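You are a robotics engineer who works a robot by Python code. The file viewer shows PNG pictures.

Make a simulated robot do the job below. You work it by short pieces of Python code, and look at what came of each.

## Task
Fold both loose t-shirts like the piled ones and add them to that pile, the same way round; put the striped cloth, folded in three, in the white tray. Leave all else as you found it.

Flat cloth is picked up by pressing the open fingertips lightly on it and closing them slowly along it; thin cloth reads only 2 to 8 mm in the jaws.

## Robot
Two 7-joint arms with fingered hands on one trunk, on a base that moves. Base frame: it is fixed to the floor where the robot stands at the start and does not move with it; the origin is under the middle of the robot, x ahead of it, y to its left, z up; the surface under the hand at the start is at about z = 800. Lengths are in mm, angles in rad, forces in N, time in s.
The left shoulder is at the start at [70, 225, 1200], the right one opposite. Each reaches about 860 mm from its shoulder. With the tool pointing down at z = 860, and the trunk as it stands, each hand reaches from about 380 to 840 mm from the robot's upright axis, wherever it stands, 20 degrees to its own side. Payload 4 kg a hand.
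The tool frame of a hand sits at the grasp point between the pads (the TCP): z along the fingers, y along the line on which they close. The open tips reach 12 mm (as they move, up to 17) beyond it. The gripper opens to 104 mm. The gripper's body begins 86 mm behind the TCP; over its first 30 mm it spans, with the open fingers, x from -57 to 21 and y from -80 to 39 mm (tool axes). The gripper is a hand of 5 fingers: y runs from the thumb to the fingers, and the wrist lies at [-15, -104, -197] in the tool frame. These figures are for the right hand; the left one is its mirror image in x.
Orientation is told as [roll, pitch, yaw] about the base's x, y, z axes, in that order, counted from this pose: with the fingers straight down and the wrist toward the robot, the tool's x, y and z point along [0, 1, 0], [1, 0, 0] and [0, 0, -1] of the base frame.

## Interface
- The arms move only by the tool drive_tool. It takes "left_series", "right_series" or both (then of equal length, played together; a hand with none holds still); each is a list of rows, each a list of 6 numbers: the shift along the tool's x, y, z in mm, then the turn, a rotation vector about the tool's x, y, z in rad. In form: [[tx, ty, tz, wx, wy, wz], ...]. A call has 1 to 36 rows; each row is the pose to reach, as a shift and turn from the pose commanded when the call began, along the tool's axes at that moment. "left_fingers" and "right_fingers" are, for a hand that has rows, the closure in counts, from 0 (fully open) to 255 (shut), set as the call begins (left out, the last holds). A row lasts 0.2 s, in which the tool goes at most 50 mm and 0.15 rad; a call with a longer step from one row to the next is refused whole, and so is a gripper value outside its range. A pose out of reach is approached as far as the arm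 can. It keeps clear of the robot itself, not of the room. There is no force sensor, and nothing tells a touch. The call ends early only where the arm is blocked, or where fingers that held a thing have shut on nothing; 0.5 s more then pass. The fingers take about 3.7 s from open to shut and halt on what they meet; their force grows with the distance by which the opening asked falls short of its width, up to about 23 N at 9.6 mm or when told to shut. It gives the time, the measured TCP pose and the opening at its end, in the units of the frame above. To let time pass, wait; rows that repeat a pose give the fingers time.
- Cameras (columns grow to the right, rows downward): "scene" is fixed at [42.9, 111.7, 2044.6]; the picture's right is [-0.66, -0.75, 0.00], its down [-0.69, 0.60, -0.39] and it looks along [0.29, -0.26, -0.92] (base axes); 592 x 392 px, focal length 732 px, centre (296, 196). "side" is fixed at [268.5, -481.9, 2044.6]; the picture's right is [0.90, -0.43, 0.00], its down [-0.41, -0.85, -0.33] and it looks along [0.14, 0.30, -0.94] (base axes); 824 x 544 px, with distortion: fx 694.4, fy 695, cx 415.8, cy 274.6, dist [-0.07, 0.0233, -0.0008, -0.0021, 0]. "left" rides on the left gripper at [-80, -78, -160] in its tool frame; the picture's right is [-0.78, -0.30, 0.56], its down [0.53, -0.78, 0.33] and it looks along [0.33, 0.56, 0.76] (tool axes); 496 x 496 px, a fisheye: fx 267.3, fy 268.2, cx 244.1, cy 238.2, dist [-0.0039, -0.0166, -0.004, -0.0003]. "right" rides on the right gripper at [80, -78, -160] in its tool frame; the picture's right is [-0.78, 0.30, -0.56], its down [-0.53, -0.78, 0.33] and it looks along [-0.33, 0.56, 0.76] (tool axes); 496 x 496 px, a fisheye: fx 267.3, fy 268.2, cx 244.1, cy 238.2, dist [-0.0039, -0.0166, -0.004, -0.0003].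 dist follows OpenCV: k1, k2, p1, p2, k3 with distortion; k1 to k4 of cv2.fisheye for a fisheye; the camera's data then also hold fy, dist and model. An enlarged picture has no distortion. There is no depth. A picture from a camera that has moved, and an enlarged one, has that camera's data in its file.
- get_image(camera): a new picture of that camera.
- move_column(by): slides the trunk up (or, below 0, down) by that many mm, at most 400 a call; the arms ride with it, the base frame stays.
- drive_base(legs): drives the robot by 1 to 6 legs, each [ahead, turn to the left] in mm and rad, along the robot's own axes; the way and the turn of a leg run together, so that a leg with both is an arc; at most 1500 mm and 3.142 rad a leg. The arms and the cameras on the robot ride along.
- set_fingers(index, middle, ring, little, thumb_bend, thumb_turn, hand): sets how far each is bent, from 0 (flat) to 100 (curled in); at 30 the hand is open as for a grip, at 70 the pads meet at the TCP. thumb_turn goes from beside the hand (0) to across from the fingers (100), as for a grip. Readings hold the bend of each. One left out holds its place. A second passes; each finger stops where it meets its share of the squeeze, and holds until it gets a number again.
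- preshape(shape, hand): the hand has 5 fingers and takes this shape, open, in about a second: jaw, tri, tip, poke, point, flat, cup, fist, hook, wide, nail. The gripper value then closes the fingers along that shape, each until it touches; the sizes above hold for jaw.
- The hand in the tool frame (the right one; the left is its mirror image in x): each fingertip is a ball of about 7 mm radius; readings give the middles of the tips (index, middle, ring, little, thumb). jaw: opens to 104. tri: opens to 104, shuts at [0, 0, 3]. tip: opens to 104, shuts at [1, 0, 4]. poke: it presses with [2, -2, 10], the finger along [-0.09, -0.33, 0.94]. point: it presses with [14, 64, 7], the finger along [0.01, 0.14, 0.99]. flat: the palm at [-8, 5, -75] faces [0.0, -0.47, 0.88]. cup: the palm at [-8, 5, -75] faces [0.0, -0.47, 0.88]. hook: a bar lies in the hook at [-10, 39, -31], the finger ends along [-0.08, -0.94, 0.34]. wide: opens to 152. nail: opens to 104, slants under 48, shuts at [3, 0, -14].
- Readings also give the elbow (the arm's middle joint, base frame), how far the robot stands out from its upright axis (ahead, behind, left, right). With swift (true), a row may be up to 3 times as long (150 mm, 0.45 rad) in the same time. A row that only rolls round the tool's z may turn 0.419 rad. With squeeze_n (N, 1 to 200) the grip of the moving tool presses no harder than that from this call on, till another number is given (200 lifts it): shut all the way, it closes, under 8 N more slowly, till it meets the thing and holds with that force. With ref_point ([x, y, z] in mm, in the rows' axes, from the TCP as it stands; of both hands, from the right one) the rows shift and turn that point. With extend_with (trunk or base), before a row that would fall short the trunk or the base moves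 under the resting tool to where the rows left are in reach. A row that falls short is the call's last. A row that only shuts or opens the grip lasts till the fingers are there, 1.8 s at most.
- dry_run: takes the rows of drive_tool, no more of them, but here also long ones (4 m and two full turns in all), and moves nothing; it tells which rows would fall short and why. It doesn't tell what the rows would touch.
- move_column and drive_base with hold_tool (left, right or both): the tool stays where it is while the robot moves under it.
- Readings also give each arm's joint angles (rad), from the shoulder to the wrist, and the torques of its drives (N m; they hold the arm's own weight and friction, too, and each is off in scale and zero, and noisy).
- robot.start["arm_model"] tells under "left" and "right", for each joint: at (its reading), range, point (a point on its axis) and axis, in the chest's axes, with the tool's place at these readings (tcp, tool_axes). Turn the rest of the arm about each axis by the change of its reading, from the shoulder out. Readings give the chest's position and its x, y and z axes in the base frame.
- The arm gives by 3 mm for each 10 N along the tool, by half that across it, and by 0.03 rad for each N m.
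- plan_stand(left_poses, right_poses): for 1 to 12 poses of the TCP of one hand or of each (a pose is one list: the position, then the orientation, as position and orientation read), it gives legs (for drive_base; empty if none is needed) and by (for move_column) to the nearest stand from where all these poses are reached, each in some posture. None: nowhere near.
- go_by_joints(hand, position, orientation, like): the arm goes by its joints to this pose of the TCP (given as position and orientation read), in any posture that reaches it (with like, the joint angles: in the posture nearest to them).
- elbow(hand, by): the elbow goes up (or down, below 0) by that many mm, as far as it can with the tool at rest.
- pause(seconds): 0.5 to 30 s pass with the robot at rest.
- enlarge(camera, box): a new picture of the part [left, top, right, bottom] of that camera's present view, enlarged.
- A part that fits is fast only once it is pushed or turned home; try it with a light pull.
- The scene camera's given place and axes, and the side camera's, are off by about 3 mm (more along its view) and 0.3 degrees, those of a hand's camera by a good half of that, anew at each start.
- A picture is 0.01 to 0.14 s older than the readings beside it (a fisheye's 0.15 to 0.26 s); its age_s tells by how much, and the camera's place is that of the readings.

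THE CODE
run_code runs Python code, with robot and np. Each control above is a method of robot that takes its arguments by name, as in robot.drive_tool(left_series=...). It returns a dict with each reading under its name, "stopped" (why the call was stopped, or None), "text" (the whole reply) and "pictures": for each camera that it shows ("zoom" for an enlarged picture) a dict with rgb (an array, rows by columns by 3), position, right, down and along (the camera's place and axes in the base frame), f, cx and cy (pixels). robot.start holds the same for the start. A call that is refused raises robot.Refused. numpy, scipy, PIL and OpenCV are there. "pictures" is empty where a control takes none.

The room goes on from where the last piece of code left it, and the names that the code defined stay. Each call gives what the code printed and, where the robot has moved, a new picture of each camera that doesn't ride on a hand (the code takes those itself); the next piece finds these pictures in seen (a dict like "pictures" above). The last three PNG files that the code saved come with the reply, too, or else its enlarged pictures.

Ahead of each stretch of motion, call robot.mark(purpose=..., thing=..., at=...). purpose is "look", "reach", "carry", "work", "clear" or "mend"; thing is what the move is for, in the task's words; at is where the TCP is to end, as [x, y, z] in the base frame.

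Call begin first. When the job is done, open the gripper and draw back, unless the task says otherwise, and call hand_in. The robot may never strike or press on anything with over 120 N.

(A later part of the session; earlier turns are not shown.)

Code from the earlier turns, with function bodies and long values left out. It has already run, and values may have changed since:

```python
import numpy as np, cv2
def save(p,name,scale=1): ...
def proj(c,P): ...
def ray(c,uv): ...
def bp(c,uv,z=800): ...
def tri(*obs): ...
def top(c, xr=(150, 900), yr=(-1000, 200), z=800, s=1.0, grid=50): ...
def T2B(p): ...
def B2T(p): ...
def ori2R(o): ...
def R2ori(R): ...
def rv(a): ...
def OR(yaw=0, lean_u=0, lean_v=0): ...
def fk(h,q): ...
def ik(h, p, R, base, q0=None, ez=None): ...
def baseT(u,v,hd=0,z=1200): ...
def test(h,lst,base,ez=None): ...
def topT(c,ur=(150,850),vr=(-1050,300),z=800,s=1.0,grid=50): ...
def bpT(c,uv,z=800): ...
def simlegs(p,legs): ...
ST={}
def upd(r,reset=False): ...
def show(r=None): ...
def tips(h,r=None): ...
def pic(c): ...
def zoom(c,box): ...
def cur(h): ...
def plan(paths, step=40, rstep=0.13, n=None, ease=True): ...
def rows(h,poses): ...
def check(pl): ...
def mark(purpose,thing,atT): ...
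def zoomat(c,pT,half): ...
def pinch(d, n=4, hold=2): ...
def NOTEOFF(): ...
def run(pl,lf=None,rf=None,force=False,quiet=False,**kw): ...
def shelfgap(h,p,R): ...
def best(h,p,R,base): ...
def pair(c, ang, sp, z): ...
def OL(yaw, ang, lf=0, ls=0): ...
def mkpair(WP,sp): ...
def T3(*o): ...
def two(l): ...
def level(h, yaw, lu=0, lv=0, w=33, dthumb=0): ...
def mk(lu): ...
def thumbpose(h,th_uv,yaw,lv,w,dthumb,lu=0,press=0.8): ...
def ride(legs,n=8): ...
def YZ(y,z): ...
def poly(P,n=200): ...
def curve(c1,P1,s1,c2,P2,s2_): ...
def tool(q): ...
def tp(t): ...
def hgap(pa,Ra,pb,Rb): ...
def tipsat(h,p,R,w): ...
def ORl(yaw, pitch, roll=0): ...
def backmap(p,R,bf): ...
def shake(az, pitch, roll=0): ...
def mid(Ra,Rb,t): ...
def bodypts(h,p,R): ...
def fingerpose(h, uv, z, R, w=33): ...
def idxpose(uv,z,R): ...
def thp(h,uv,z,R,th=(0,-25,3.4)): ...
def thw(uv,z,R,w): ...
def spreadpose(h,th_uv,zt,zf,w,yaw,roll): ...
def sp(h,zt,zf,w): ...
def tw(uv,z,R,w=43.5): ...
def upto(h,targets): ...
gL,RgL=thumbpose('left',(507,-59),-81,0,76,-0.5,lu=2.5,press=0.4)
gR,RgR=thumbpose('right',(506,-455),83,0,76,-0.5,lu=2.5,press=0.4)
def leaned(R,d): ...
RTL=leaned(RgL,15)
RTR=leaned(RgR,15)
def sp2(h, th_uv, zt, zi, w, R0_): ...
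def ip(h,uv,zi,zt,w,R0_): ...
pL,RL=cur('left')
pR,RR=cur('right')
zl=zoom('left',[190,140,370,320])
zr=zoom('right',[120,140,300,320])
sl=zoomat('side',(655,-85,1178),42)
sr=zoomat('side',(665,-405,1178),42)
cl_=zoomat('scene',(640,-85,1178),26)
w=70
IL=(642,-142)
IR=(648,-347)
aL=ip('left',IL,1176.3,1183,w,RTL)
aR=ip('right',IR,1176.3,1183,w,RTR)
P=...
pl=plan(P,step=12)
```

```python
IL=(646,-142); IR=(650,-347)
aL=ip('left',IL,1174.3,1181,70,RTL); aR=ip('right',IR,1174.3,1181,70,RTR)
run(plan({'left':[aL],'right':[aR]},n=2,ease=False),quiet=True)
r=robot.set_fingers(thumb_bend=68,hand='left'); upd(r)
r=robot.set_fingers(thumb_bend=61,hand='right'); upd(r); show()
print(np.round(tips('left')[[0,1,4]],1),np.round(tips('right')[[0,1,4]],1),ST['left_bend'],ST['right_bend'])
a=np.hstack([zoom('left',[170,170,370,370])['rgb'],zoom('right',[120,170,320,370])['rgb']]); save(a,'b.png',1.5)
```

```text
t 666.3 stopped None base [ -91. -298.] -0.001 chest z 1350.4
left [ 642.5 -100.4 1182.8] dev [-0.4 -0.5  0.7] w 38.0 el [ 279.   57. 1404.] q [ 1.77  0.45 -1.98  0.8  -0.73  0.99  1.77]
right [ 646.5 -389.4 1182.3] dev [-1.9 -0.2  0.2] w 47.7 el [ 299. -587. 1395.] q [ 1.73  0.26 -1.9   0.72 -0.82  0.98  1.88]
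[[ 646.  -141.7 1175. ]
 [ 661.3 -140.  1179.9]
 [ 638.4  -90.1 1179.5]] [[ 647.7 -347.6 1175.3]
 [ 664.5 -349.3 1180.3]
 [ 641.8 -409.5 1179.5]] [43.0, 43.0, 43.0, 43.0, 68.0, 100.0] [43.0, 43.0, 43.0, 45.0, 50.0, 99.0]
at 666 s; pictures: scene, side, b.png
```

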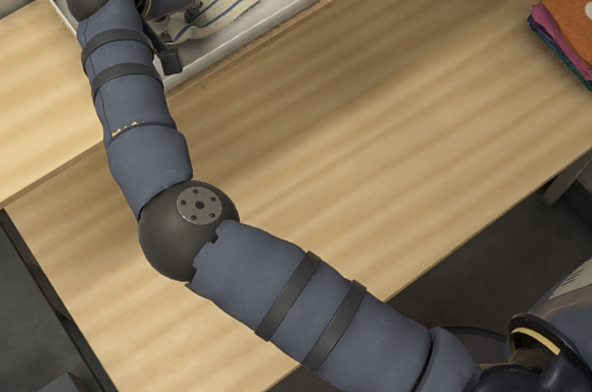

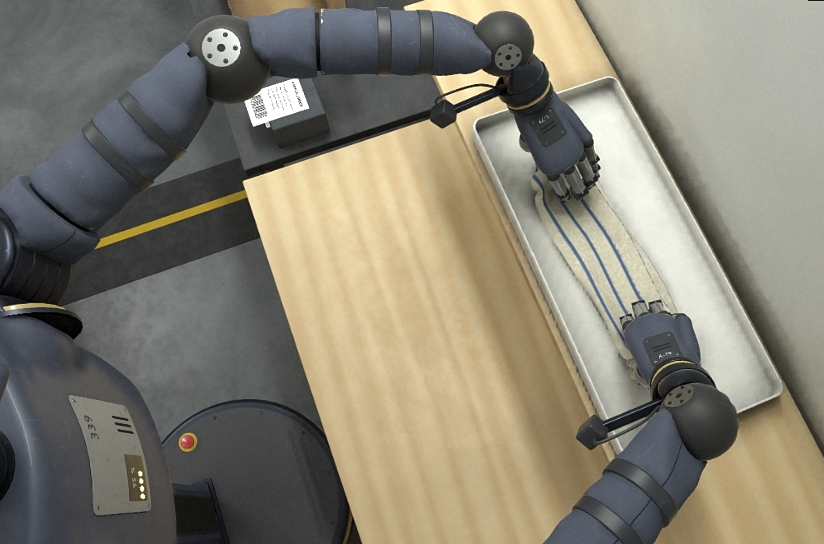

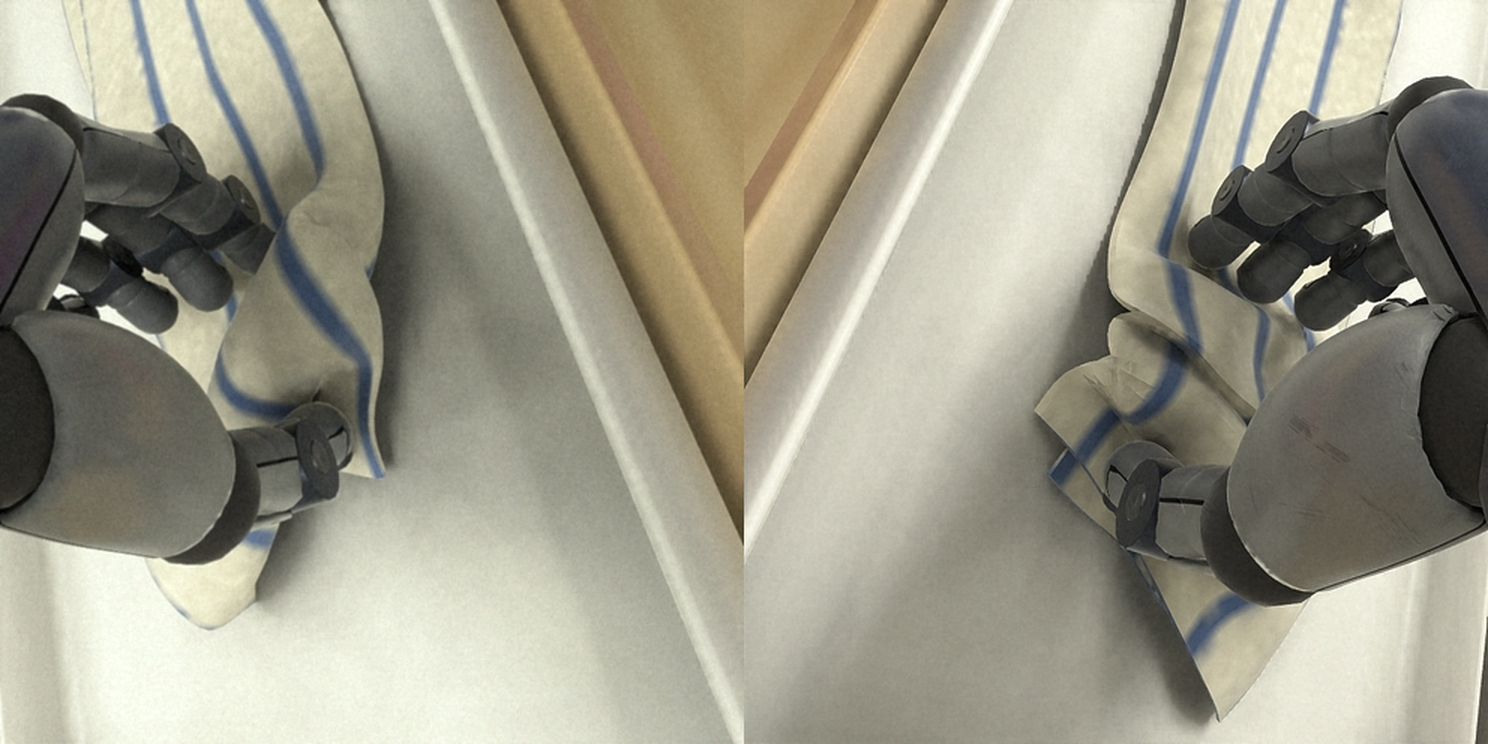

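```python
def gp(h,th_uv,zt,zi,R0_):
    T=np.array(FT[h]); bq=None
    for a in np.radians(np.arange(-30,30,0.1)):
        R=R0_@rv([a,0,0]); t=B2T(R@T[4]); f=B2T(R@T[0]); e=abs((f[2]-t[2])-(zi-zt))
        if bq is None or e<bq[0]: bq=(e,np.array([th_uv[0],th_uv[1],zt])-t,R)
    return bq[1],bq[2]
FT={h:ST[h+'_fingertips'] for h in('left','right')}; print(FT)
bL=gp('left',(639,-90),1171,1178,RTL); bR=gp('right',(644,-409.5),1171,1178,RTR)
pl=plan({'left':[bL],'right':[bR]},n=4)
if check(pl):
    run(pl)
    print(np.round(tips('left')[[0,1,4]],1),np.round(tips('right')[[0,1,4]],1))
    a=np.hstack([zoom('left',[170,170,370,370])['rgb'],zoom('right',[120,170,320,370])['rgb']]); save(a,'b.png',1.5)
```

```text
{'left': [[-5.5, 41.6, 4.2], [10.7, 42.4, 4.2], [27.3, 43.2, 0.5], [43.2, 43.4, -13.1], [-3.3, -10.7, 3.0]], 'right': [[6.0, 41.9, 3.4], [-11.6, 42.3, 3.7], [-27.6, 41.9, 1.4], [-41.6, 40.9, -11.9], [2.9, -20.4, 3.0]]}
left 4 rows; shelf gap 32
right 4 rows; shelf gap 32
hand gap 140
every row is in reach
t 667.6 stopped None base [ -91. -298.] -0.001 chest z 1350.5
left [ 640.3  -99.7 1180.8] dev [-2.1 -0.1  4.2] w 38.4 el [ 275.   76. 1373.] q [ 1.66  0.51 -1.82  0.75 -0.59  1.03  1.57]
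right [ 644.  -390.6 1181.3] dev [-3.6 -0.5  3.9] w 47.7 el [ 295. -613. 1372.] q [ 1.65  0.35 -1.77  0.74 -0.72  0.96  1.72]
[[ 641.1 -141.8 1182.2]
 [ 656.5 -140.  1187.2]
 [ 637.1  -89.9 1174.9]] [[ 643.1 -348.1 1181.8]
 [ 659.9 -349.9 1186.8]
 [ 641.4 -410.1 1175.4]]
at 668 s; pictures: scene, side, b.png
```

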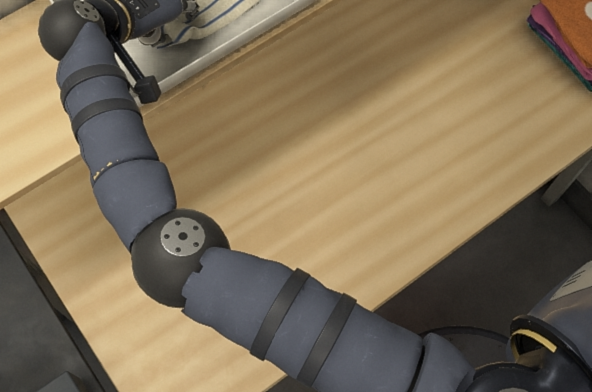

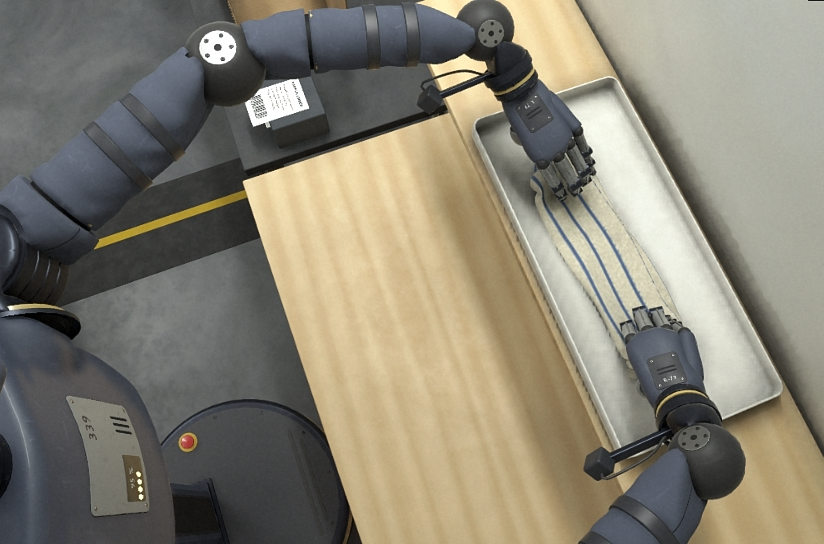

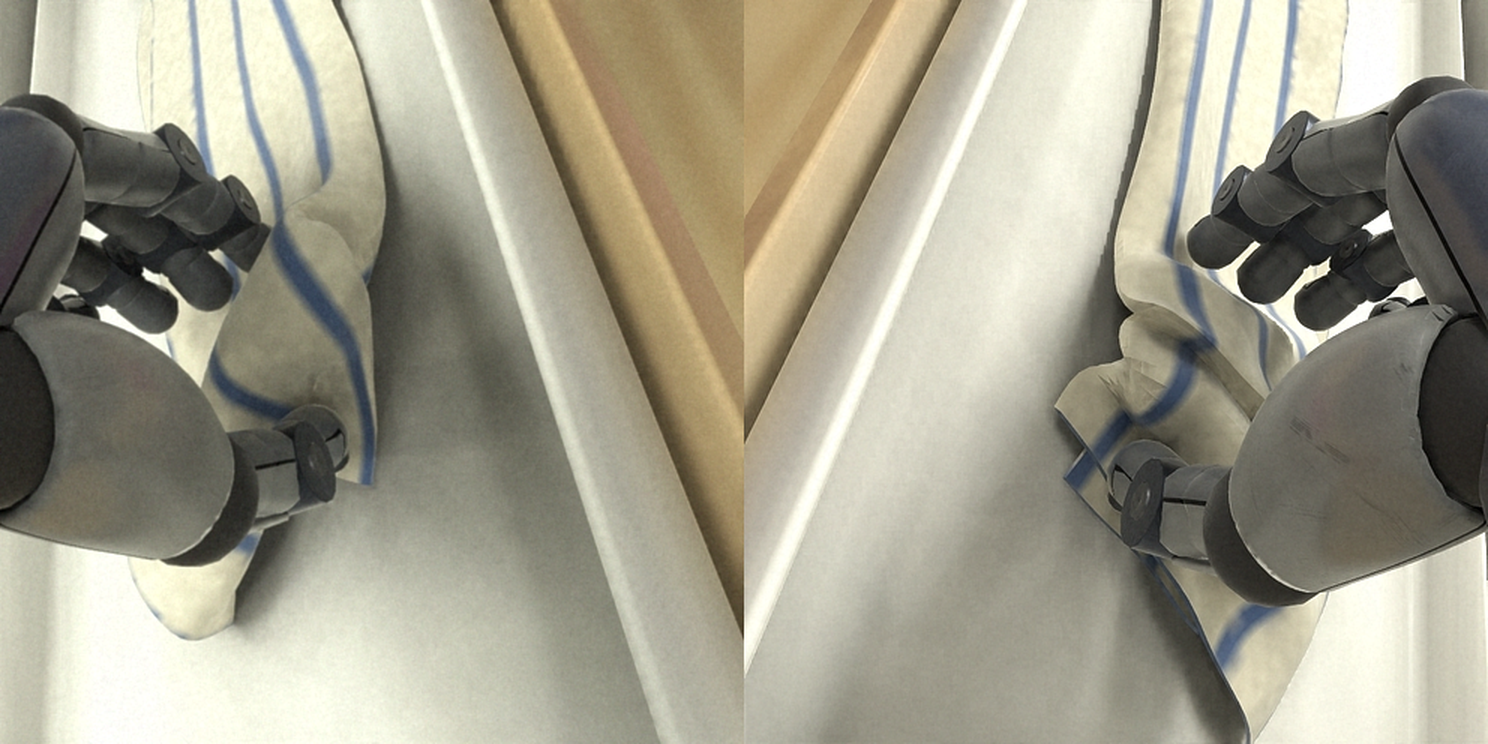

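```python
P={'left':[gp('left',(638,-86),1172.5,1181,RTL),gp('left',(630,-42),1172.7,1182,RTL)],'right':[gp('right',(644,-413),1172.7,1181,RTR),gp('right',(644,-451),1173,1182,RTR)]}
pl=plan(P,step=6)
if check(pl):
    run(pl)
    print(np.round(tips('left')[[0,1,4]],1),np.round(tips('right')[[0,1,4]],1))
    a=np.hstack([zoom('left',[150,140,400,390])['rgb'],zoom('right',[90,140,340,390])['rgb']]); save(a,'b.png',1.5)
    zt=zoomat('side',(680,-243,1190),205); save(topT(zt,(530,830),(-530,40),1172,2,20),'t.png',1)
```

```text
left 10 rows; shelf gap 34
right 10 rows; shelf gap 34
hand gap 163
every row is in reach
t 670.8 stopped None base [ -91. -298.] -0.001 chest z 1350.4
left [ 632.8  -52.2 1179.2] dev [-0.4 -0.8  0.5] w 35.4 el [ 264.   98. 1364.] q [ 1.63  0.59 -1.78  0.71 -0.56  1.12  1.47]
right [ 644.6 -431.7 1181.9] dev [-2.7 -0.   1.8] w 50.3 el [ 287. -635. 1366.] q [ 1.63  0.42 -1.73  0.73 -0.7   1.02  1.64]
[[ 633.1  -94.3 1182.2]
 [ 648.4  -92.5 1187.2]
 [ 630.   -45.6 1174. ]] [[ 644.2 -388.9 1183. ]
 [ 660.1 -391.1 1188.8]
 [ 641.5 -452.4 1173.4]]
at 671 s; pictures: scene, side, b.png, t.png
```

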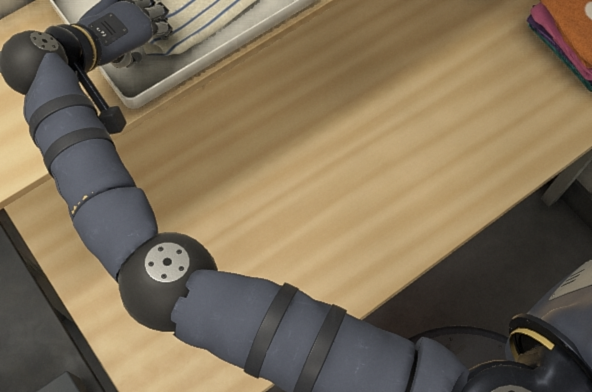

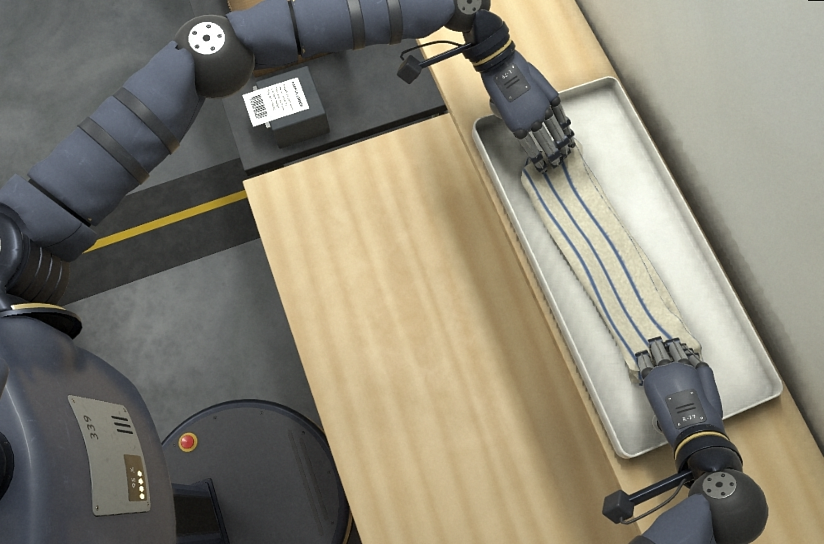

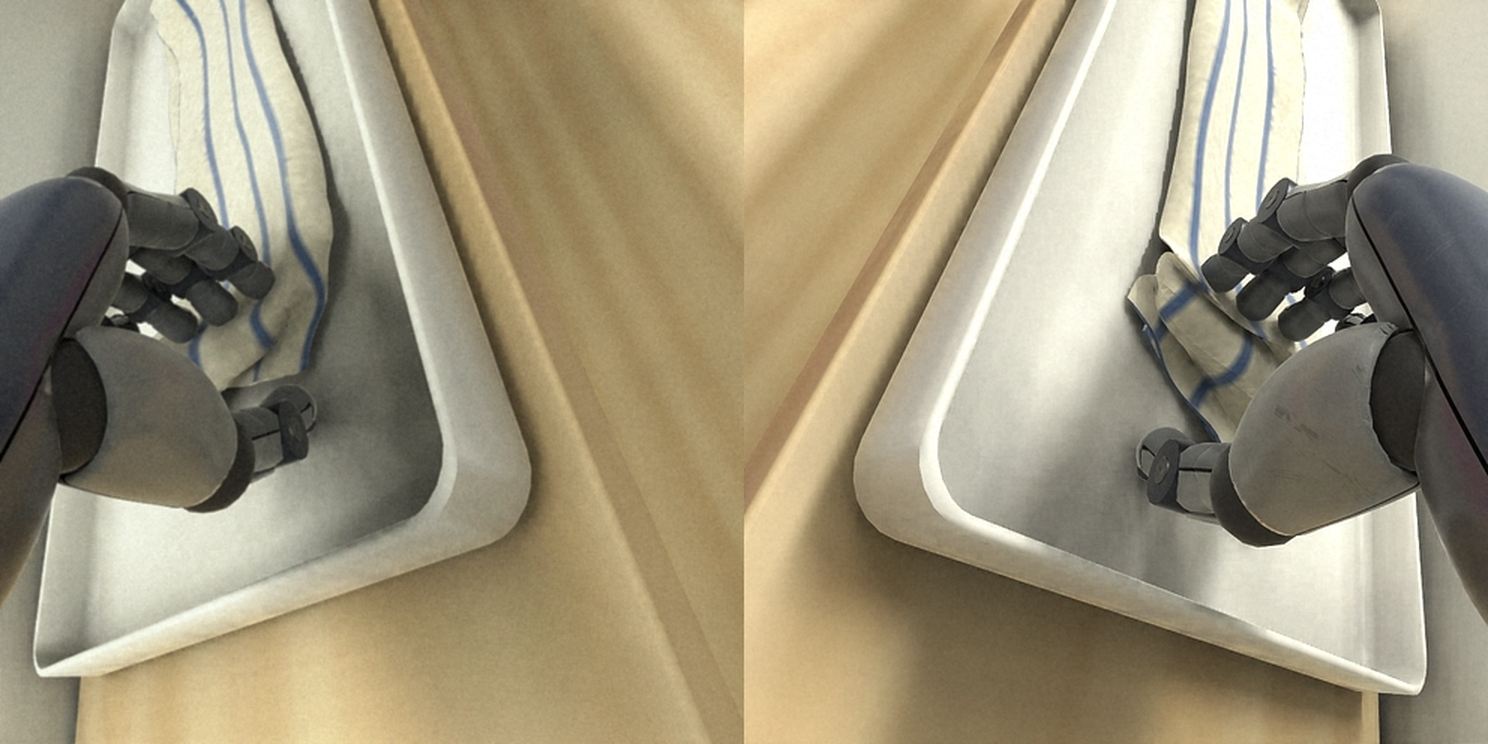

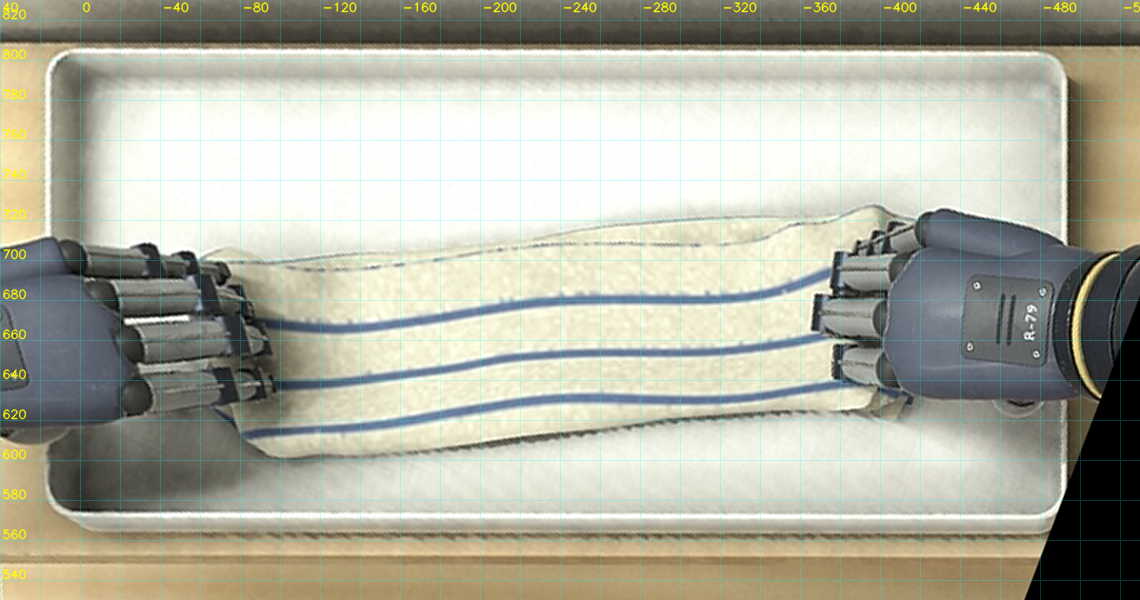

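```python
zl=zoom('left',[180,180,310,310]); zr=zoom('right',[190,190,320,320])
save(zl,'a.png',1.8); save(zr,'b.png',1.8)
cl_=zoomat('scene',(640,-70,1178),26); save(cl_,'c.png',1.6)
```

```text
at 671 s; pictures: a.png, b.png, c.png
```

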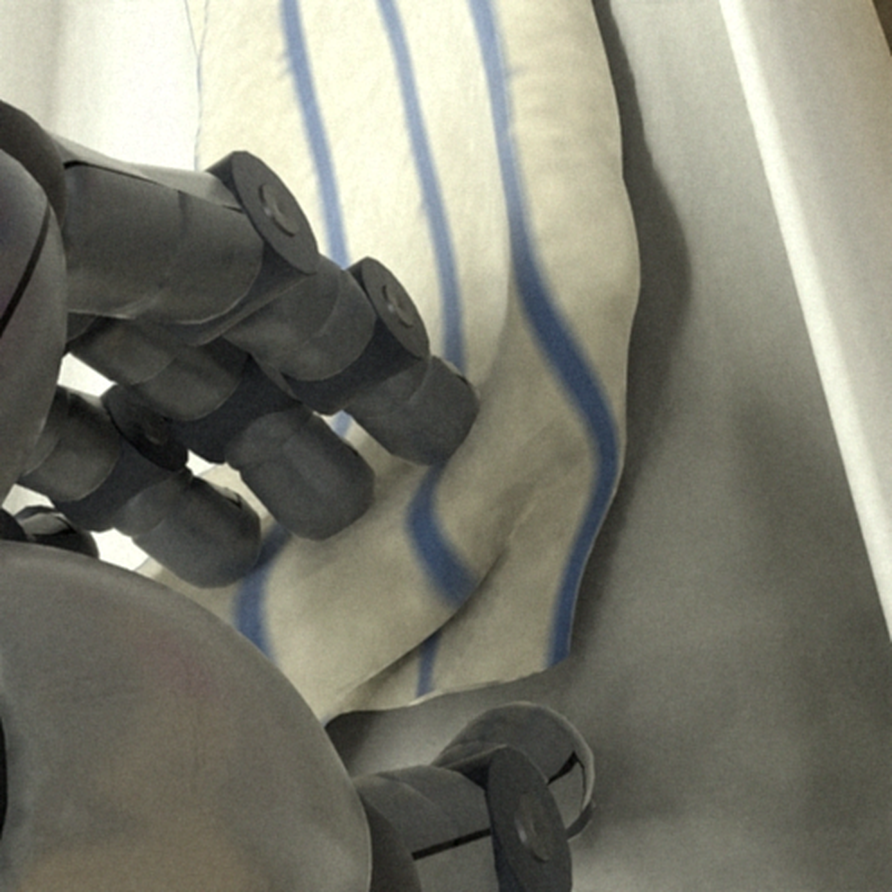

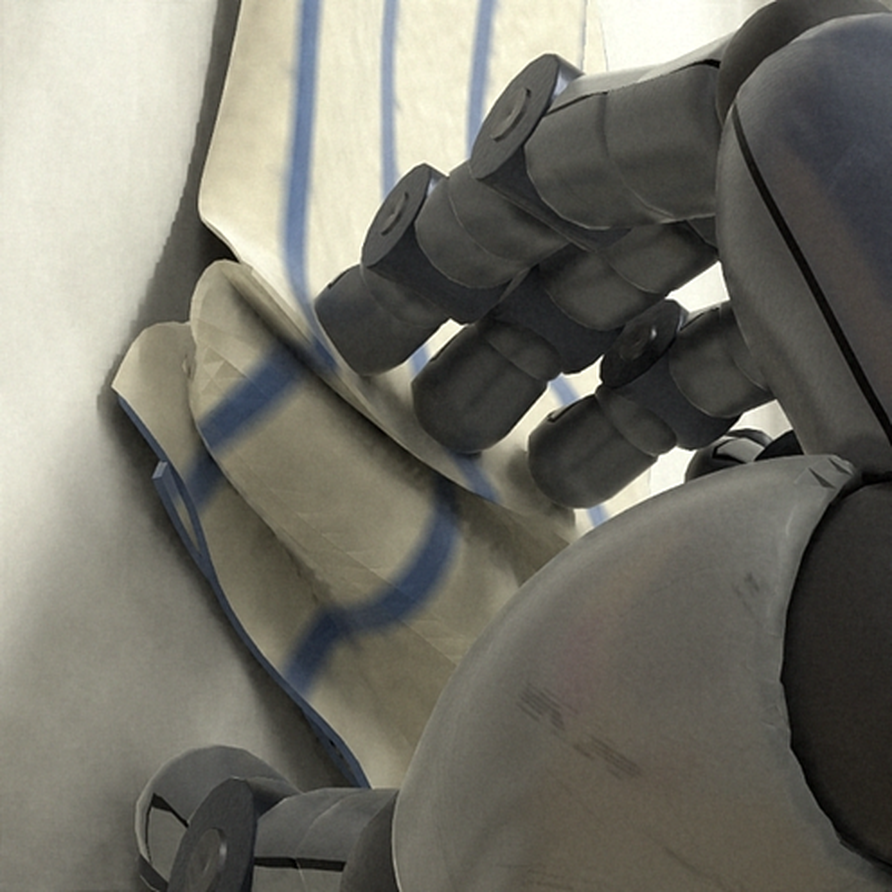

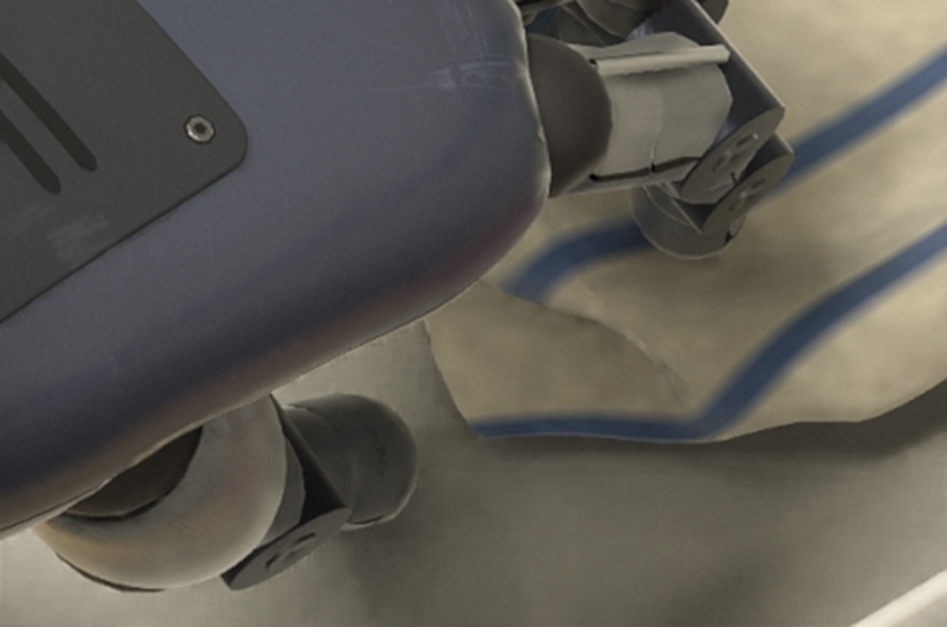

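```python
for n,q in(('near corner',(113,385)),('flap1 corner',(155,470)),('s90 end',(192,512)),('s60 end',(288,680)),('edge',(362,785)),('s60 foot',(330,620)),('s60 crest',(420,590)),('s60 trough',(445,480)),('s90 crest',(215,420)),('s90 trough',(305,358))):
    print('R',n,[np.round(bpT(zr,np.array(q)/1.8,z),0)[:2].tolist() for z in(1167,1174,1181)])
for n,q in(('near corner',(568,660)),('s60 end',(425,696)),('edge',(335,718)),('s60 wave rim',(470,592)),('s90 kink',(607,450)),('s90 hump',(530,290))):
    print('L',n,[np.round(bpT(zl,np.array(q)/1.8,z),0)[:2].tolist() for z in(1167,1174,1181)])
print(T3((zl,(560,662),1.8),(cl_,(475,428),1.6)),T3((zl,(607,450),1.8),(cl_,(707,430),1.6)),T3((zl,(465,590),1.8),(cl_,(522,290),1.6)))
th=tips('left')[4]; print('thumb in scene',proj(cl_,T2B(th))*1.6, 'in hand cam',proj(zl,T2B(th))*1.8, proj(zr,T2B(tips('right')[4]))*1.8)
```

```text
R near corner [[616.0, -409.0], [610.0, -415.0], [604.0, -421.0]]
R flap1 corner [[625.0, -415.0], [619.0, -421.0], [613.0, -426.0]]
R s90 end [[632.0, -417.0], [625.0, -422.0], [619.0, -428.0]]
R s60 end [[653.0, -428.0], [645.0, -433.0], [638.0, -438.0]]
R edge [[669.0, -435.0], [661.0, -439.0], [652.0, -444.0]]
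R s60 foot [[659.0, -417.0], [651.0, -423.0], [643.0, -428.0]]
R s60 crest [[676.0, -404.0], [667.0, -410.0], [658.0, -416.0]]
R s60 trough [[679.0, -384.0], [670.0, -392.0], [661.0, -399.0]]
R s90 crest [[633.0, -403.0], [626.0, -410.0], [619.0, -416.0]]
R s90 trough [[646.0, -385.0], [639.0, -392.0], [631.0, -399.0]]
L near corner [[631.0, -63.0], [623.0, -58.0], [616.0, -52.0]]
L s60 end [[658.0, -72.0], [649.0, -66.0], [640.0, -59.0]]
L edge [[679.0, -78.0], [669.0, -72.0], [658.0, -65.0]]
L s60 wave rim [[647.0, -81.0], [639.0, -75.0], [630.0, -68.0]]
L s90 kink [[619.0, -86.0], [612.0, -79.0], [605.0, -72.0]]
L s90 hump [[628.0, -119.0], [621.0, -110.0], [614.0, -101.0]]
(array([ 635.1,  -64.8, 1165.4]), [1.0, 1.0]) (array([ 618.9,  -85.9, 1167. ]), [0.2, 0.2]) (array([ 644.5,  -78.3, 1171. ]), [0.9, 0.9])
thumb in scene [350.71658864 502.56415664] in hand cam [541.09808668 786.07934034] [234.43637868 832.01924392]
at 671 s; pictures: none, as the robot has not moved
```

```python
FT={h:ST[h+'_fingertips'] for h in('left','right')}; print(FT['left'])
w=24
Lw=[gp('left',(630,-47),1184,1193,RTL),gp('left',(634,-56),1186,1195,RTL),gp('left',(636,-66),1183,1192,RTL),gp('left',(637,-72),1179,1188,RTL),gp('left',(638,-78),1178,1187,RTL),gp('left',(638,-78),1172.3,1182,RTL)]
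pR,RR=cur('right')
Rw=[(pR+[0,-2,13],RR),ip('right',(650,-412),1198,1197,w,RTR),ip('right',(650,-420),1192,1191,w,RTR),ip('right',(650,-420),1178,1177,w,RTR),ip('right',(653,-413),1177.5,1176,w,RTR),ip('right',(653,-413),1173.6,1171.2,w,RTR)]
pl=plan({'left':Lw[:3],'right':Rw[:3]},n=9,ease=False)
mark('mend','striped cloth',Rw[-1][0])
if check(pl):
    run(pl,rf=196,quiet=True); print(ST['right_grip_width'],ST['left_bend'])
    run(plan({'left':Lw[3:],'right':Rw[3:]},step=5))
    print(np.round(tips('left')[[0,1,4]],1),np.round(tips('right')[[0,1,4]],1))
    a=np.hstack([zoom('left',[190,200,330,340])['rgb'],zoom('right',[160,200,300,340])['rgb']]); save(a,'b.png',1.5)
```

```text
[[-5.5, 41.6, 4.2], [10.7, 42.4, 4.2], [27.3, 43.2, 0.5], [43.2, 43.4, -13.1], [-3.1, -7.8, 2.9]]
left 9 rows; shelf gap 36
right 9 rows; shelf gap 42
hand gap 235
every row is in reach
24.3 [43.0, 43.0, 43.0, 43.0, 68.0, 100.0]
t 675.4 stopped None base [ -91. -298.] -0.001 chest z 1350.5
left [ 639.5  -84.5 1181.2] dev [-1.1  0.   3.5] w 38.4 el [ 271.   85. 1361.] q [ 1.62  0.54 -1.75  0.7  -0.55  1.09  1.49]
right [ 652.7 -433.7 1179.2] dev [-3.  -0.5  2.4] w 24.4 el [ 293. -619. 1365.] q [ 1.63  0.37 -1.73  0.64 -0.71  1.06  1.62]
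[[ 639.6 -126.4 1185.4]
 [ 654.9 -124.6 1190.4]
 [ 638.5  -74.4 1174.9]] [[ 650.1 -413.9 1176.6]
 [ 666.4 -415.4 1181.3]
 [ 651.7 -452.7 1173.6]]
at 675 s; pictures: scene, side, b.png
```

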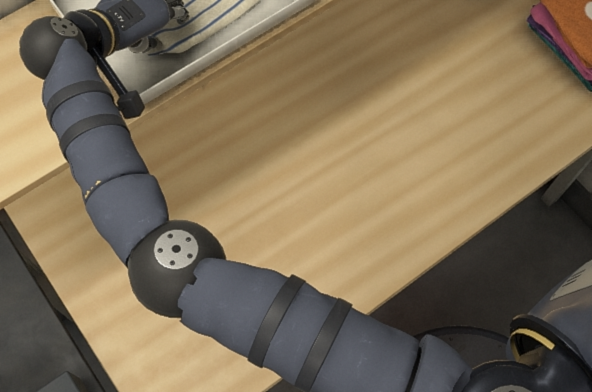

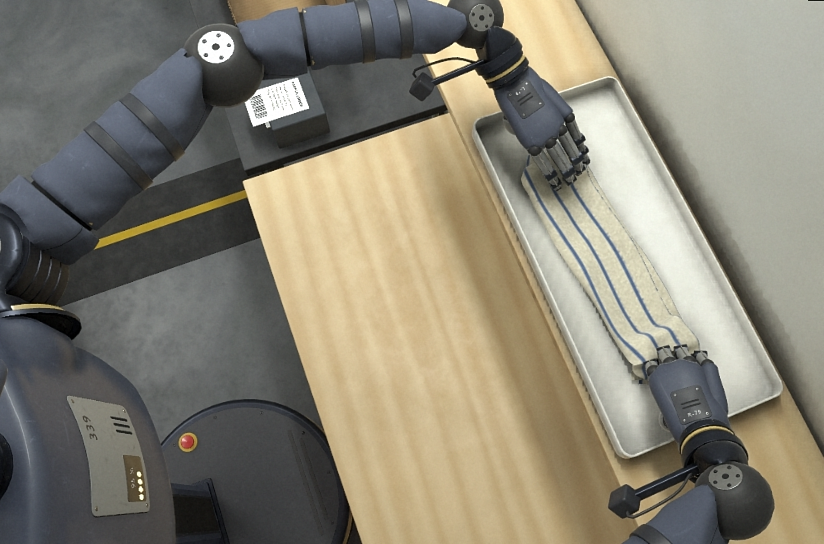

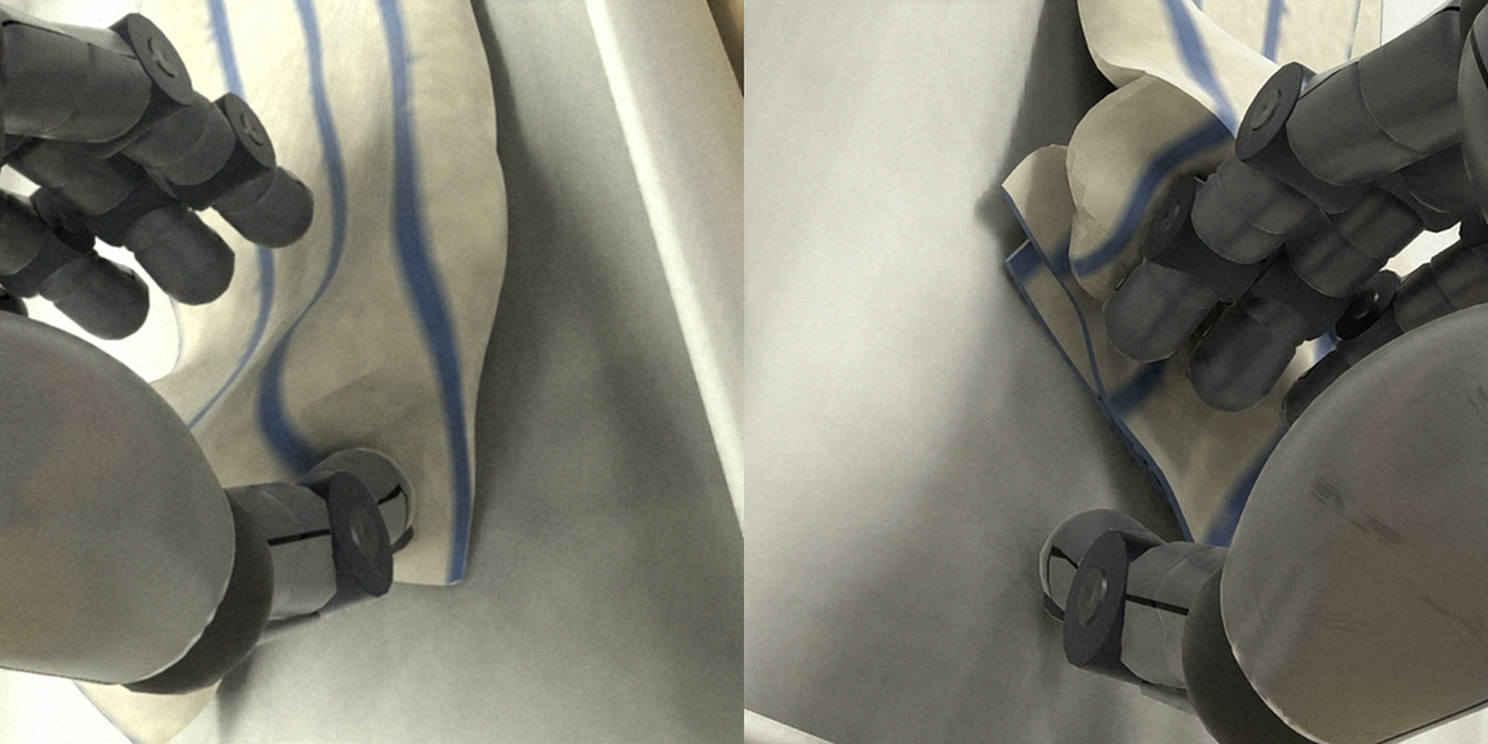

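```python
pinch({'right':(0,11,0.8)},n=4,hold=3)
print(np.round(tips('right')[[0,1,4]],1))
a=zoom('right',[160,200,300,340])['rgb']
pR,RR=cur('right')
run(plan({'right':[(pR+[0,-3,8],RR),(pR+[0,-22,14],RR)]},step=6))
print(np.round(tips('right')[[0,1,4]],1))
b=zoom('right',[140,170,320,350])['rgb']; save(np.hstack([a,b]),'b.png',1.5)
zt=zoomat('side',(680,-243,1190),205); save(topT(zt,(530,830),(-530,40),1172,2,20),'t.png',1)
```

```text
t 677.3 stopped None base [ -91. -298.] -0.001 chest z 1350.4
left [ 639.8  -84.2 1180.9] dev [-0.9  0.2  3.2] w 38.0 el [ 271.   85. 1361.] q [ 1.62  0.54 -1.75  0.7  -0.55  1.09  1.49]
right [ 652.4 -422.5 1178.7] dev [-3.4 -0.3  1.1] w 0.0 el [ 294. -615. 1366.] q [ 1.63  0.35 -1.74  0.65 -0.72  1.04  1.64]
[[ 647.4 -419.6 1173.1]
 [ 665.  -423.7 1177. ]
 [ 654.  -428.9 1174. ]]
t 679.7 stopped None base [ -91. -298.] -0.001 chest z 1350.4
left [ 640.1  -84.4 1180.9] dev [-0.6  0.1  3.2] w 37.7 el [ 271.   85. 1362.] q [ 1.62  0.54 -1.75  0.7  -0.55  1.09  1.49]
right [ 653.3 -445.  1192. ] dev [-2.4 -0.8  0.4] w 0.0 el [ 292. -622. 1371.] q [ 1.65  0.38 -1.72  0.62 -0.71  1.1   1.62]
[[ 647.7 -440.  1187.1]
 [ 664.7 -443.  1191.2]
 [ 654.5 -448.6 1189.9]]
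at 680 s; pictures: scene, side, b.png, t.png
```

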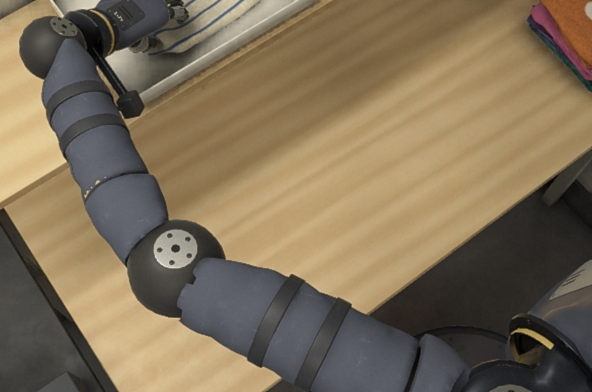

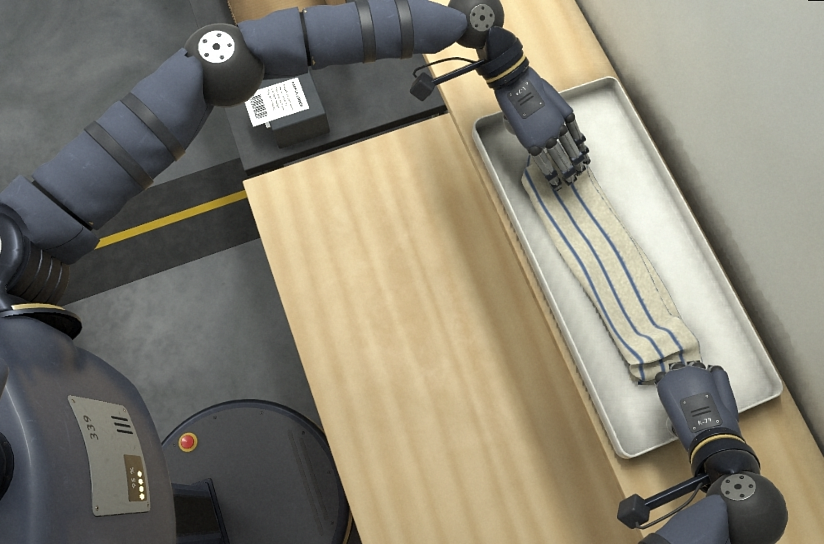

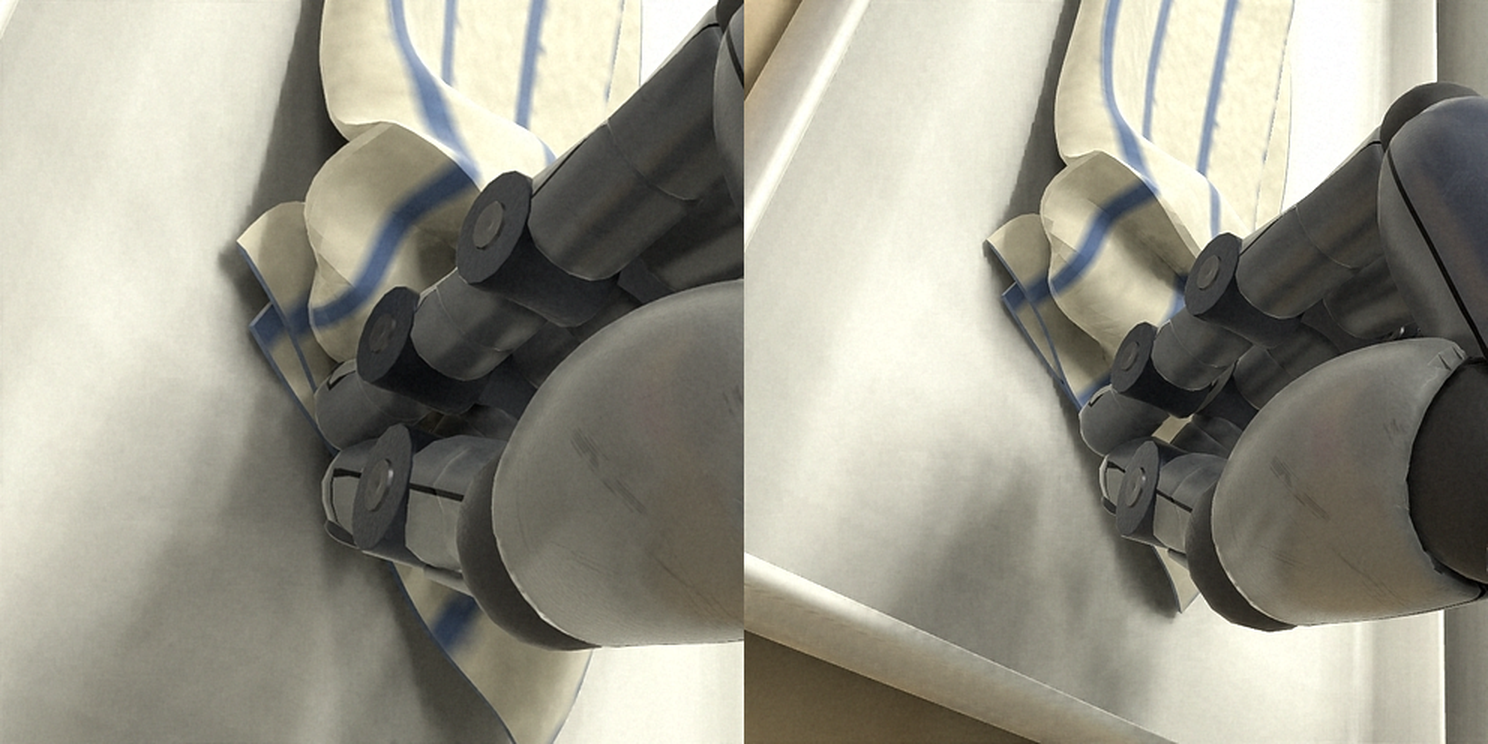

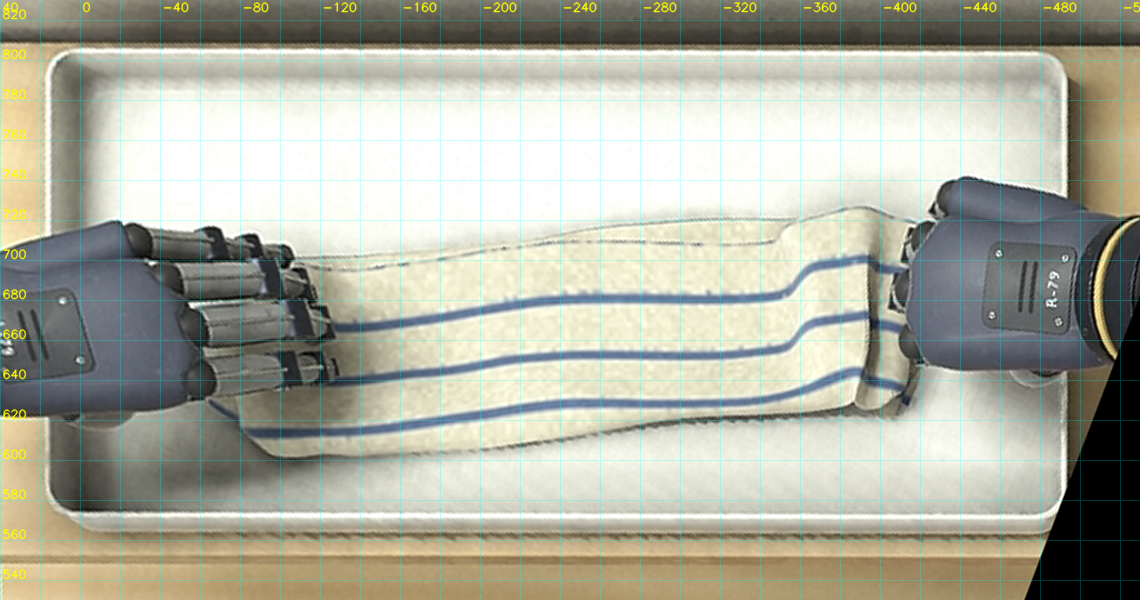

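```python
Rf=ORl(10,0,5)
print(tipsat('right',np.array([657,-262,1176.]),Rf,20).tolist())
pR,RR=cur('right')
g=np.array([657,-262,1176.3])
P={'right':[(pR+[-2,6,24],RR),((655,-350,1222),mid(RR,Rf,.55)),(g+[0,-6,30],Rf),(g+[0,0,8],Rf),(g,Rf)]}
pl=plan(P,step=22)
print(min(hgap(*cur('left'),p,R) for p,R in pl['right']))
mark('mend','striped cloth',g+[0,-55,0])
if check(pl):
    run(pl,rf=206)
    print(np.round(tips('right'),1))
    save(pic('right'),'r.png',1.8)
```

```text
[[673.0, -253.0, 1173.0], [676.0, -269.0, 1171.0], [678.0, -286.0, 1174.0], [640.0, -265.0, 1173.0]]
(99, 3, 1)
right 15 rows; shelf gap 30
right hand would fall short: row 10, 11, 12, 13, 14, 15 (row 10: joint 3, 7 at its end (1 is at the shoulder); short by 5.0 mm and 0.035 rad; another posture of the arm reaches the last pose; with extend_with the robot looks for a place from which the rows are in reach)
at 680 s; pictures: scene, side
```

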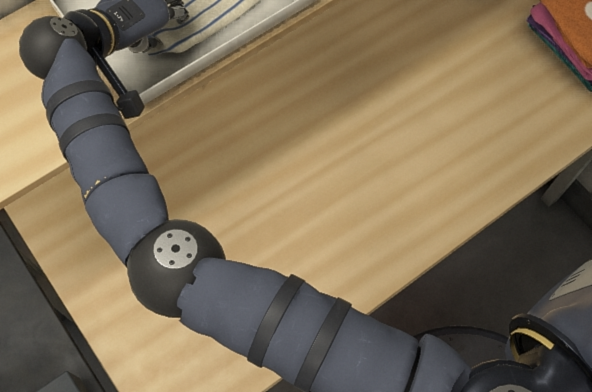

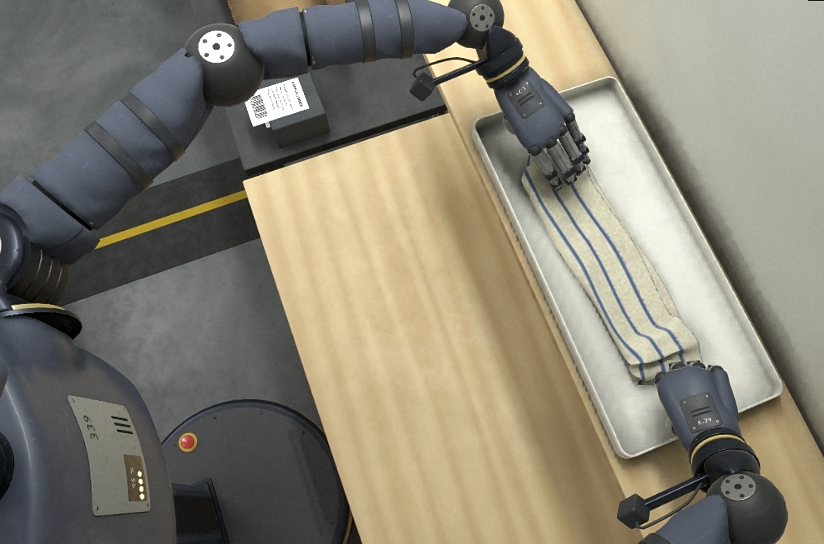

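```python
for yaw,lu,lv in((55,2,0),(45,2,0),(45,0,2),(35,2,2),(55,6,0),(62,6,0)):
    Rf,zc=level('right',yaw,lu,lv,20,0)
    g=np.array([655,-268,zc-808.4+1173.3])
    pl=plan({'right':[(pR+[-2,6,24],RR),((655,-350,1222),mid(RR,Rf,.55)),(g+[0,-6,30],Rf),(g+[0,0,8],Rf),(g,Rf),(g+[0,-55,0],Rf)]},step=22)
    print(yaw,lu,lv,tipsat('right',g,Rf,20).tolist()); check(pl)
```

```text
55 2 0 [[660.0, -251.0, 1174.0], [674.0, -260.0, 1174.0], [687.0, -270.0, 1178.0], [645.0, -282.0, 1173.0]]
right 15 rows; shelf gap 31
every row is in reach
45 2 0 [[663.0, -252.0, 1173.0], [675.0, -264.0, 1174.0], [686.0, -275.0, 1178.0], [643.0, -280.0, 1173.0]]
right 15 rows; shelf gap 31
every row is in reach
45 0 2 [[663.0, -252.0, 1174.0], [675.0, -264.0, 1173.0], [686.0, -275.0, 1177.0], [643.0, -280.0, 1173.0]]
right 15 rows; shelf gap 31
every row is in reach
35 2 2 [[666.0, -253.0, 1174.0], [675.0, -267.0, 1173.0], [684.0, -280.0, 1177.0], [641.0, -278.0, 1173.0]]
right 15 rows; shelf gap 31
every row is in reach
55 6 0 [[660.0, -251.0, 1174.0], [674.0, -260.0, 1175.0], [687.0, -270.0, 1180.0], [646.0, -282.0, 1173.0]]
right 15 rows; shelf gap 31
every row is in reach
62 6 0 [[658.0, -250.0, 1174.0], [673.0, -258.0, 1175.0], [687.0, -266.0, 1181.0], [647.0, -283.0, 1173.0]]
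right 15 rows; shelf gap 31
every row is in reach
at 680 s; pictures: scene, side
```

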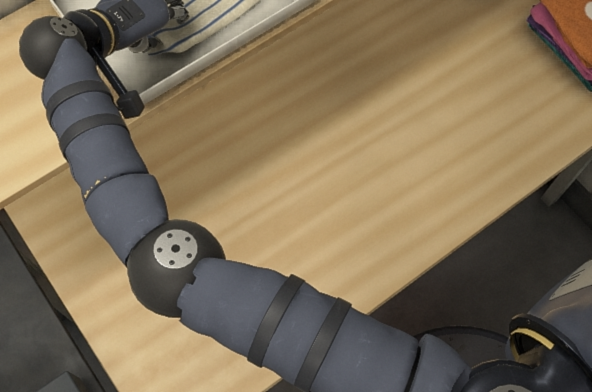

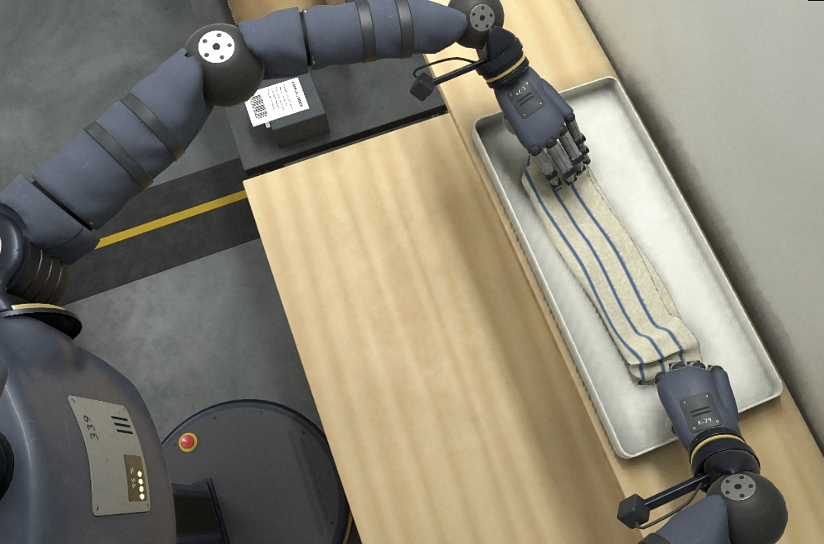

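```python
Rf,zc=level('right',45,0,2,20,0)
g=np.array([657,-268,zc-808.4+1173.0])
run(plan({'right':[(pR+[-2,6,24],RR),((655,-350,1222),mid(RR,Rf,.55)),(g+[0,-6,30],Rf),(g+[0,0,8],Rf),(g,Rf)]},step=22),rf=206)
print(np.round(tips('right'),1))
run(plan({'right':[(g+[0,-40,0],Rf)]},step=5))
print(np.round(tips('right'),1))
a=np.hstack([zoom('left',[150,150,370,370])['rgb'],pic('right')['rgb']]); save(a,'b.png',1.5)
zt=zoomat('side',(680,-243,1190),205); save(topT(zt,(530,830),(-530,40),1172,2,20),'t.png',1)
```

```text
t 682.7 stopped None base [ -91. -298.] -0.001 chest z 1350.6
left [ 639.8  -84.3 1180.6] dev [-0.9  0.1  2.9] w 37.4 el [ 271.   85. 1361.] q [ 1.62  0.54 -1.75  0.7  -0.55  1.08  1.49]
right [ 654.8 -268.2 1178.9] dev [-2.2 -0.2  2.3] w 18.5 el [ 306. -484. 1378.] q [ 1.67 -0.05 -1.89  0.44 -0.95  0.9   2.73]
[[ 662.6 -251.3 1175. ]
 [ 674.8 -263.5 1175. ]
 [ 687.6 -275.9 1178.5]
 [ 698.6 -285.5 1190.4]
 [ 642.3 -280.6 1175.2]]
t 684.9 stopped None base [ -91. -298.] -0.001 chest z 1350.6
left [ 639.7  -84.5 1180.6] dev [-1.   0.   2.9] w 36.9 el [ 271.   85. 1361.] q [ 1.62  0.54 -1.75  0.7  -0.55  1.08  1.49]
right [ 654.1 -306.1 1178.9] dev [-2.9  1.9  2.3] w 18.9 el [ 307. -525. 1386.] q [ 1.7   0.08 -1.9   0.59 -0.95  0.87  2.73]
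[[ 661.9 -289.2 1175. ]
 [ 674.2 -301.3 1175. ]
 [ 686.9 -313.7 1178.4]
 [ 698.  -323.3 1190.3]
 [ 643.  -318.  1176. ]]
at 685 s; pictures: scene, side, b.png, t.png
```

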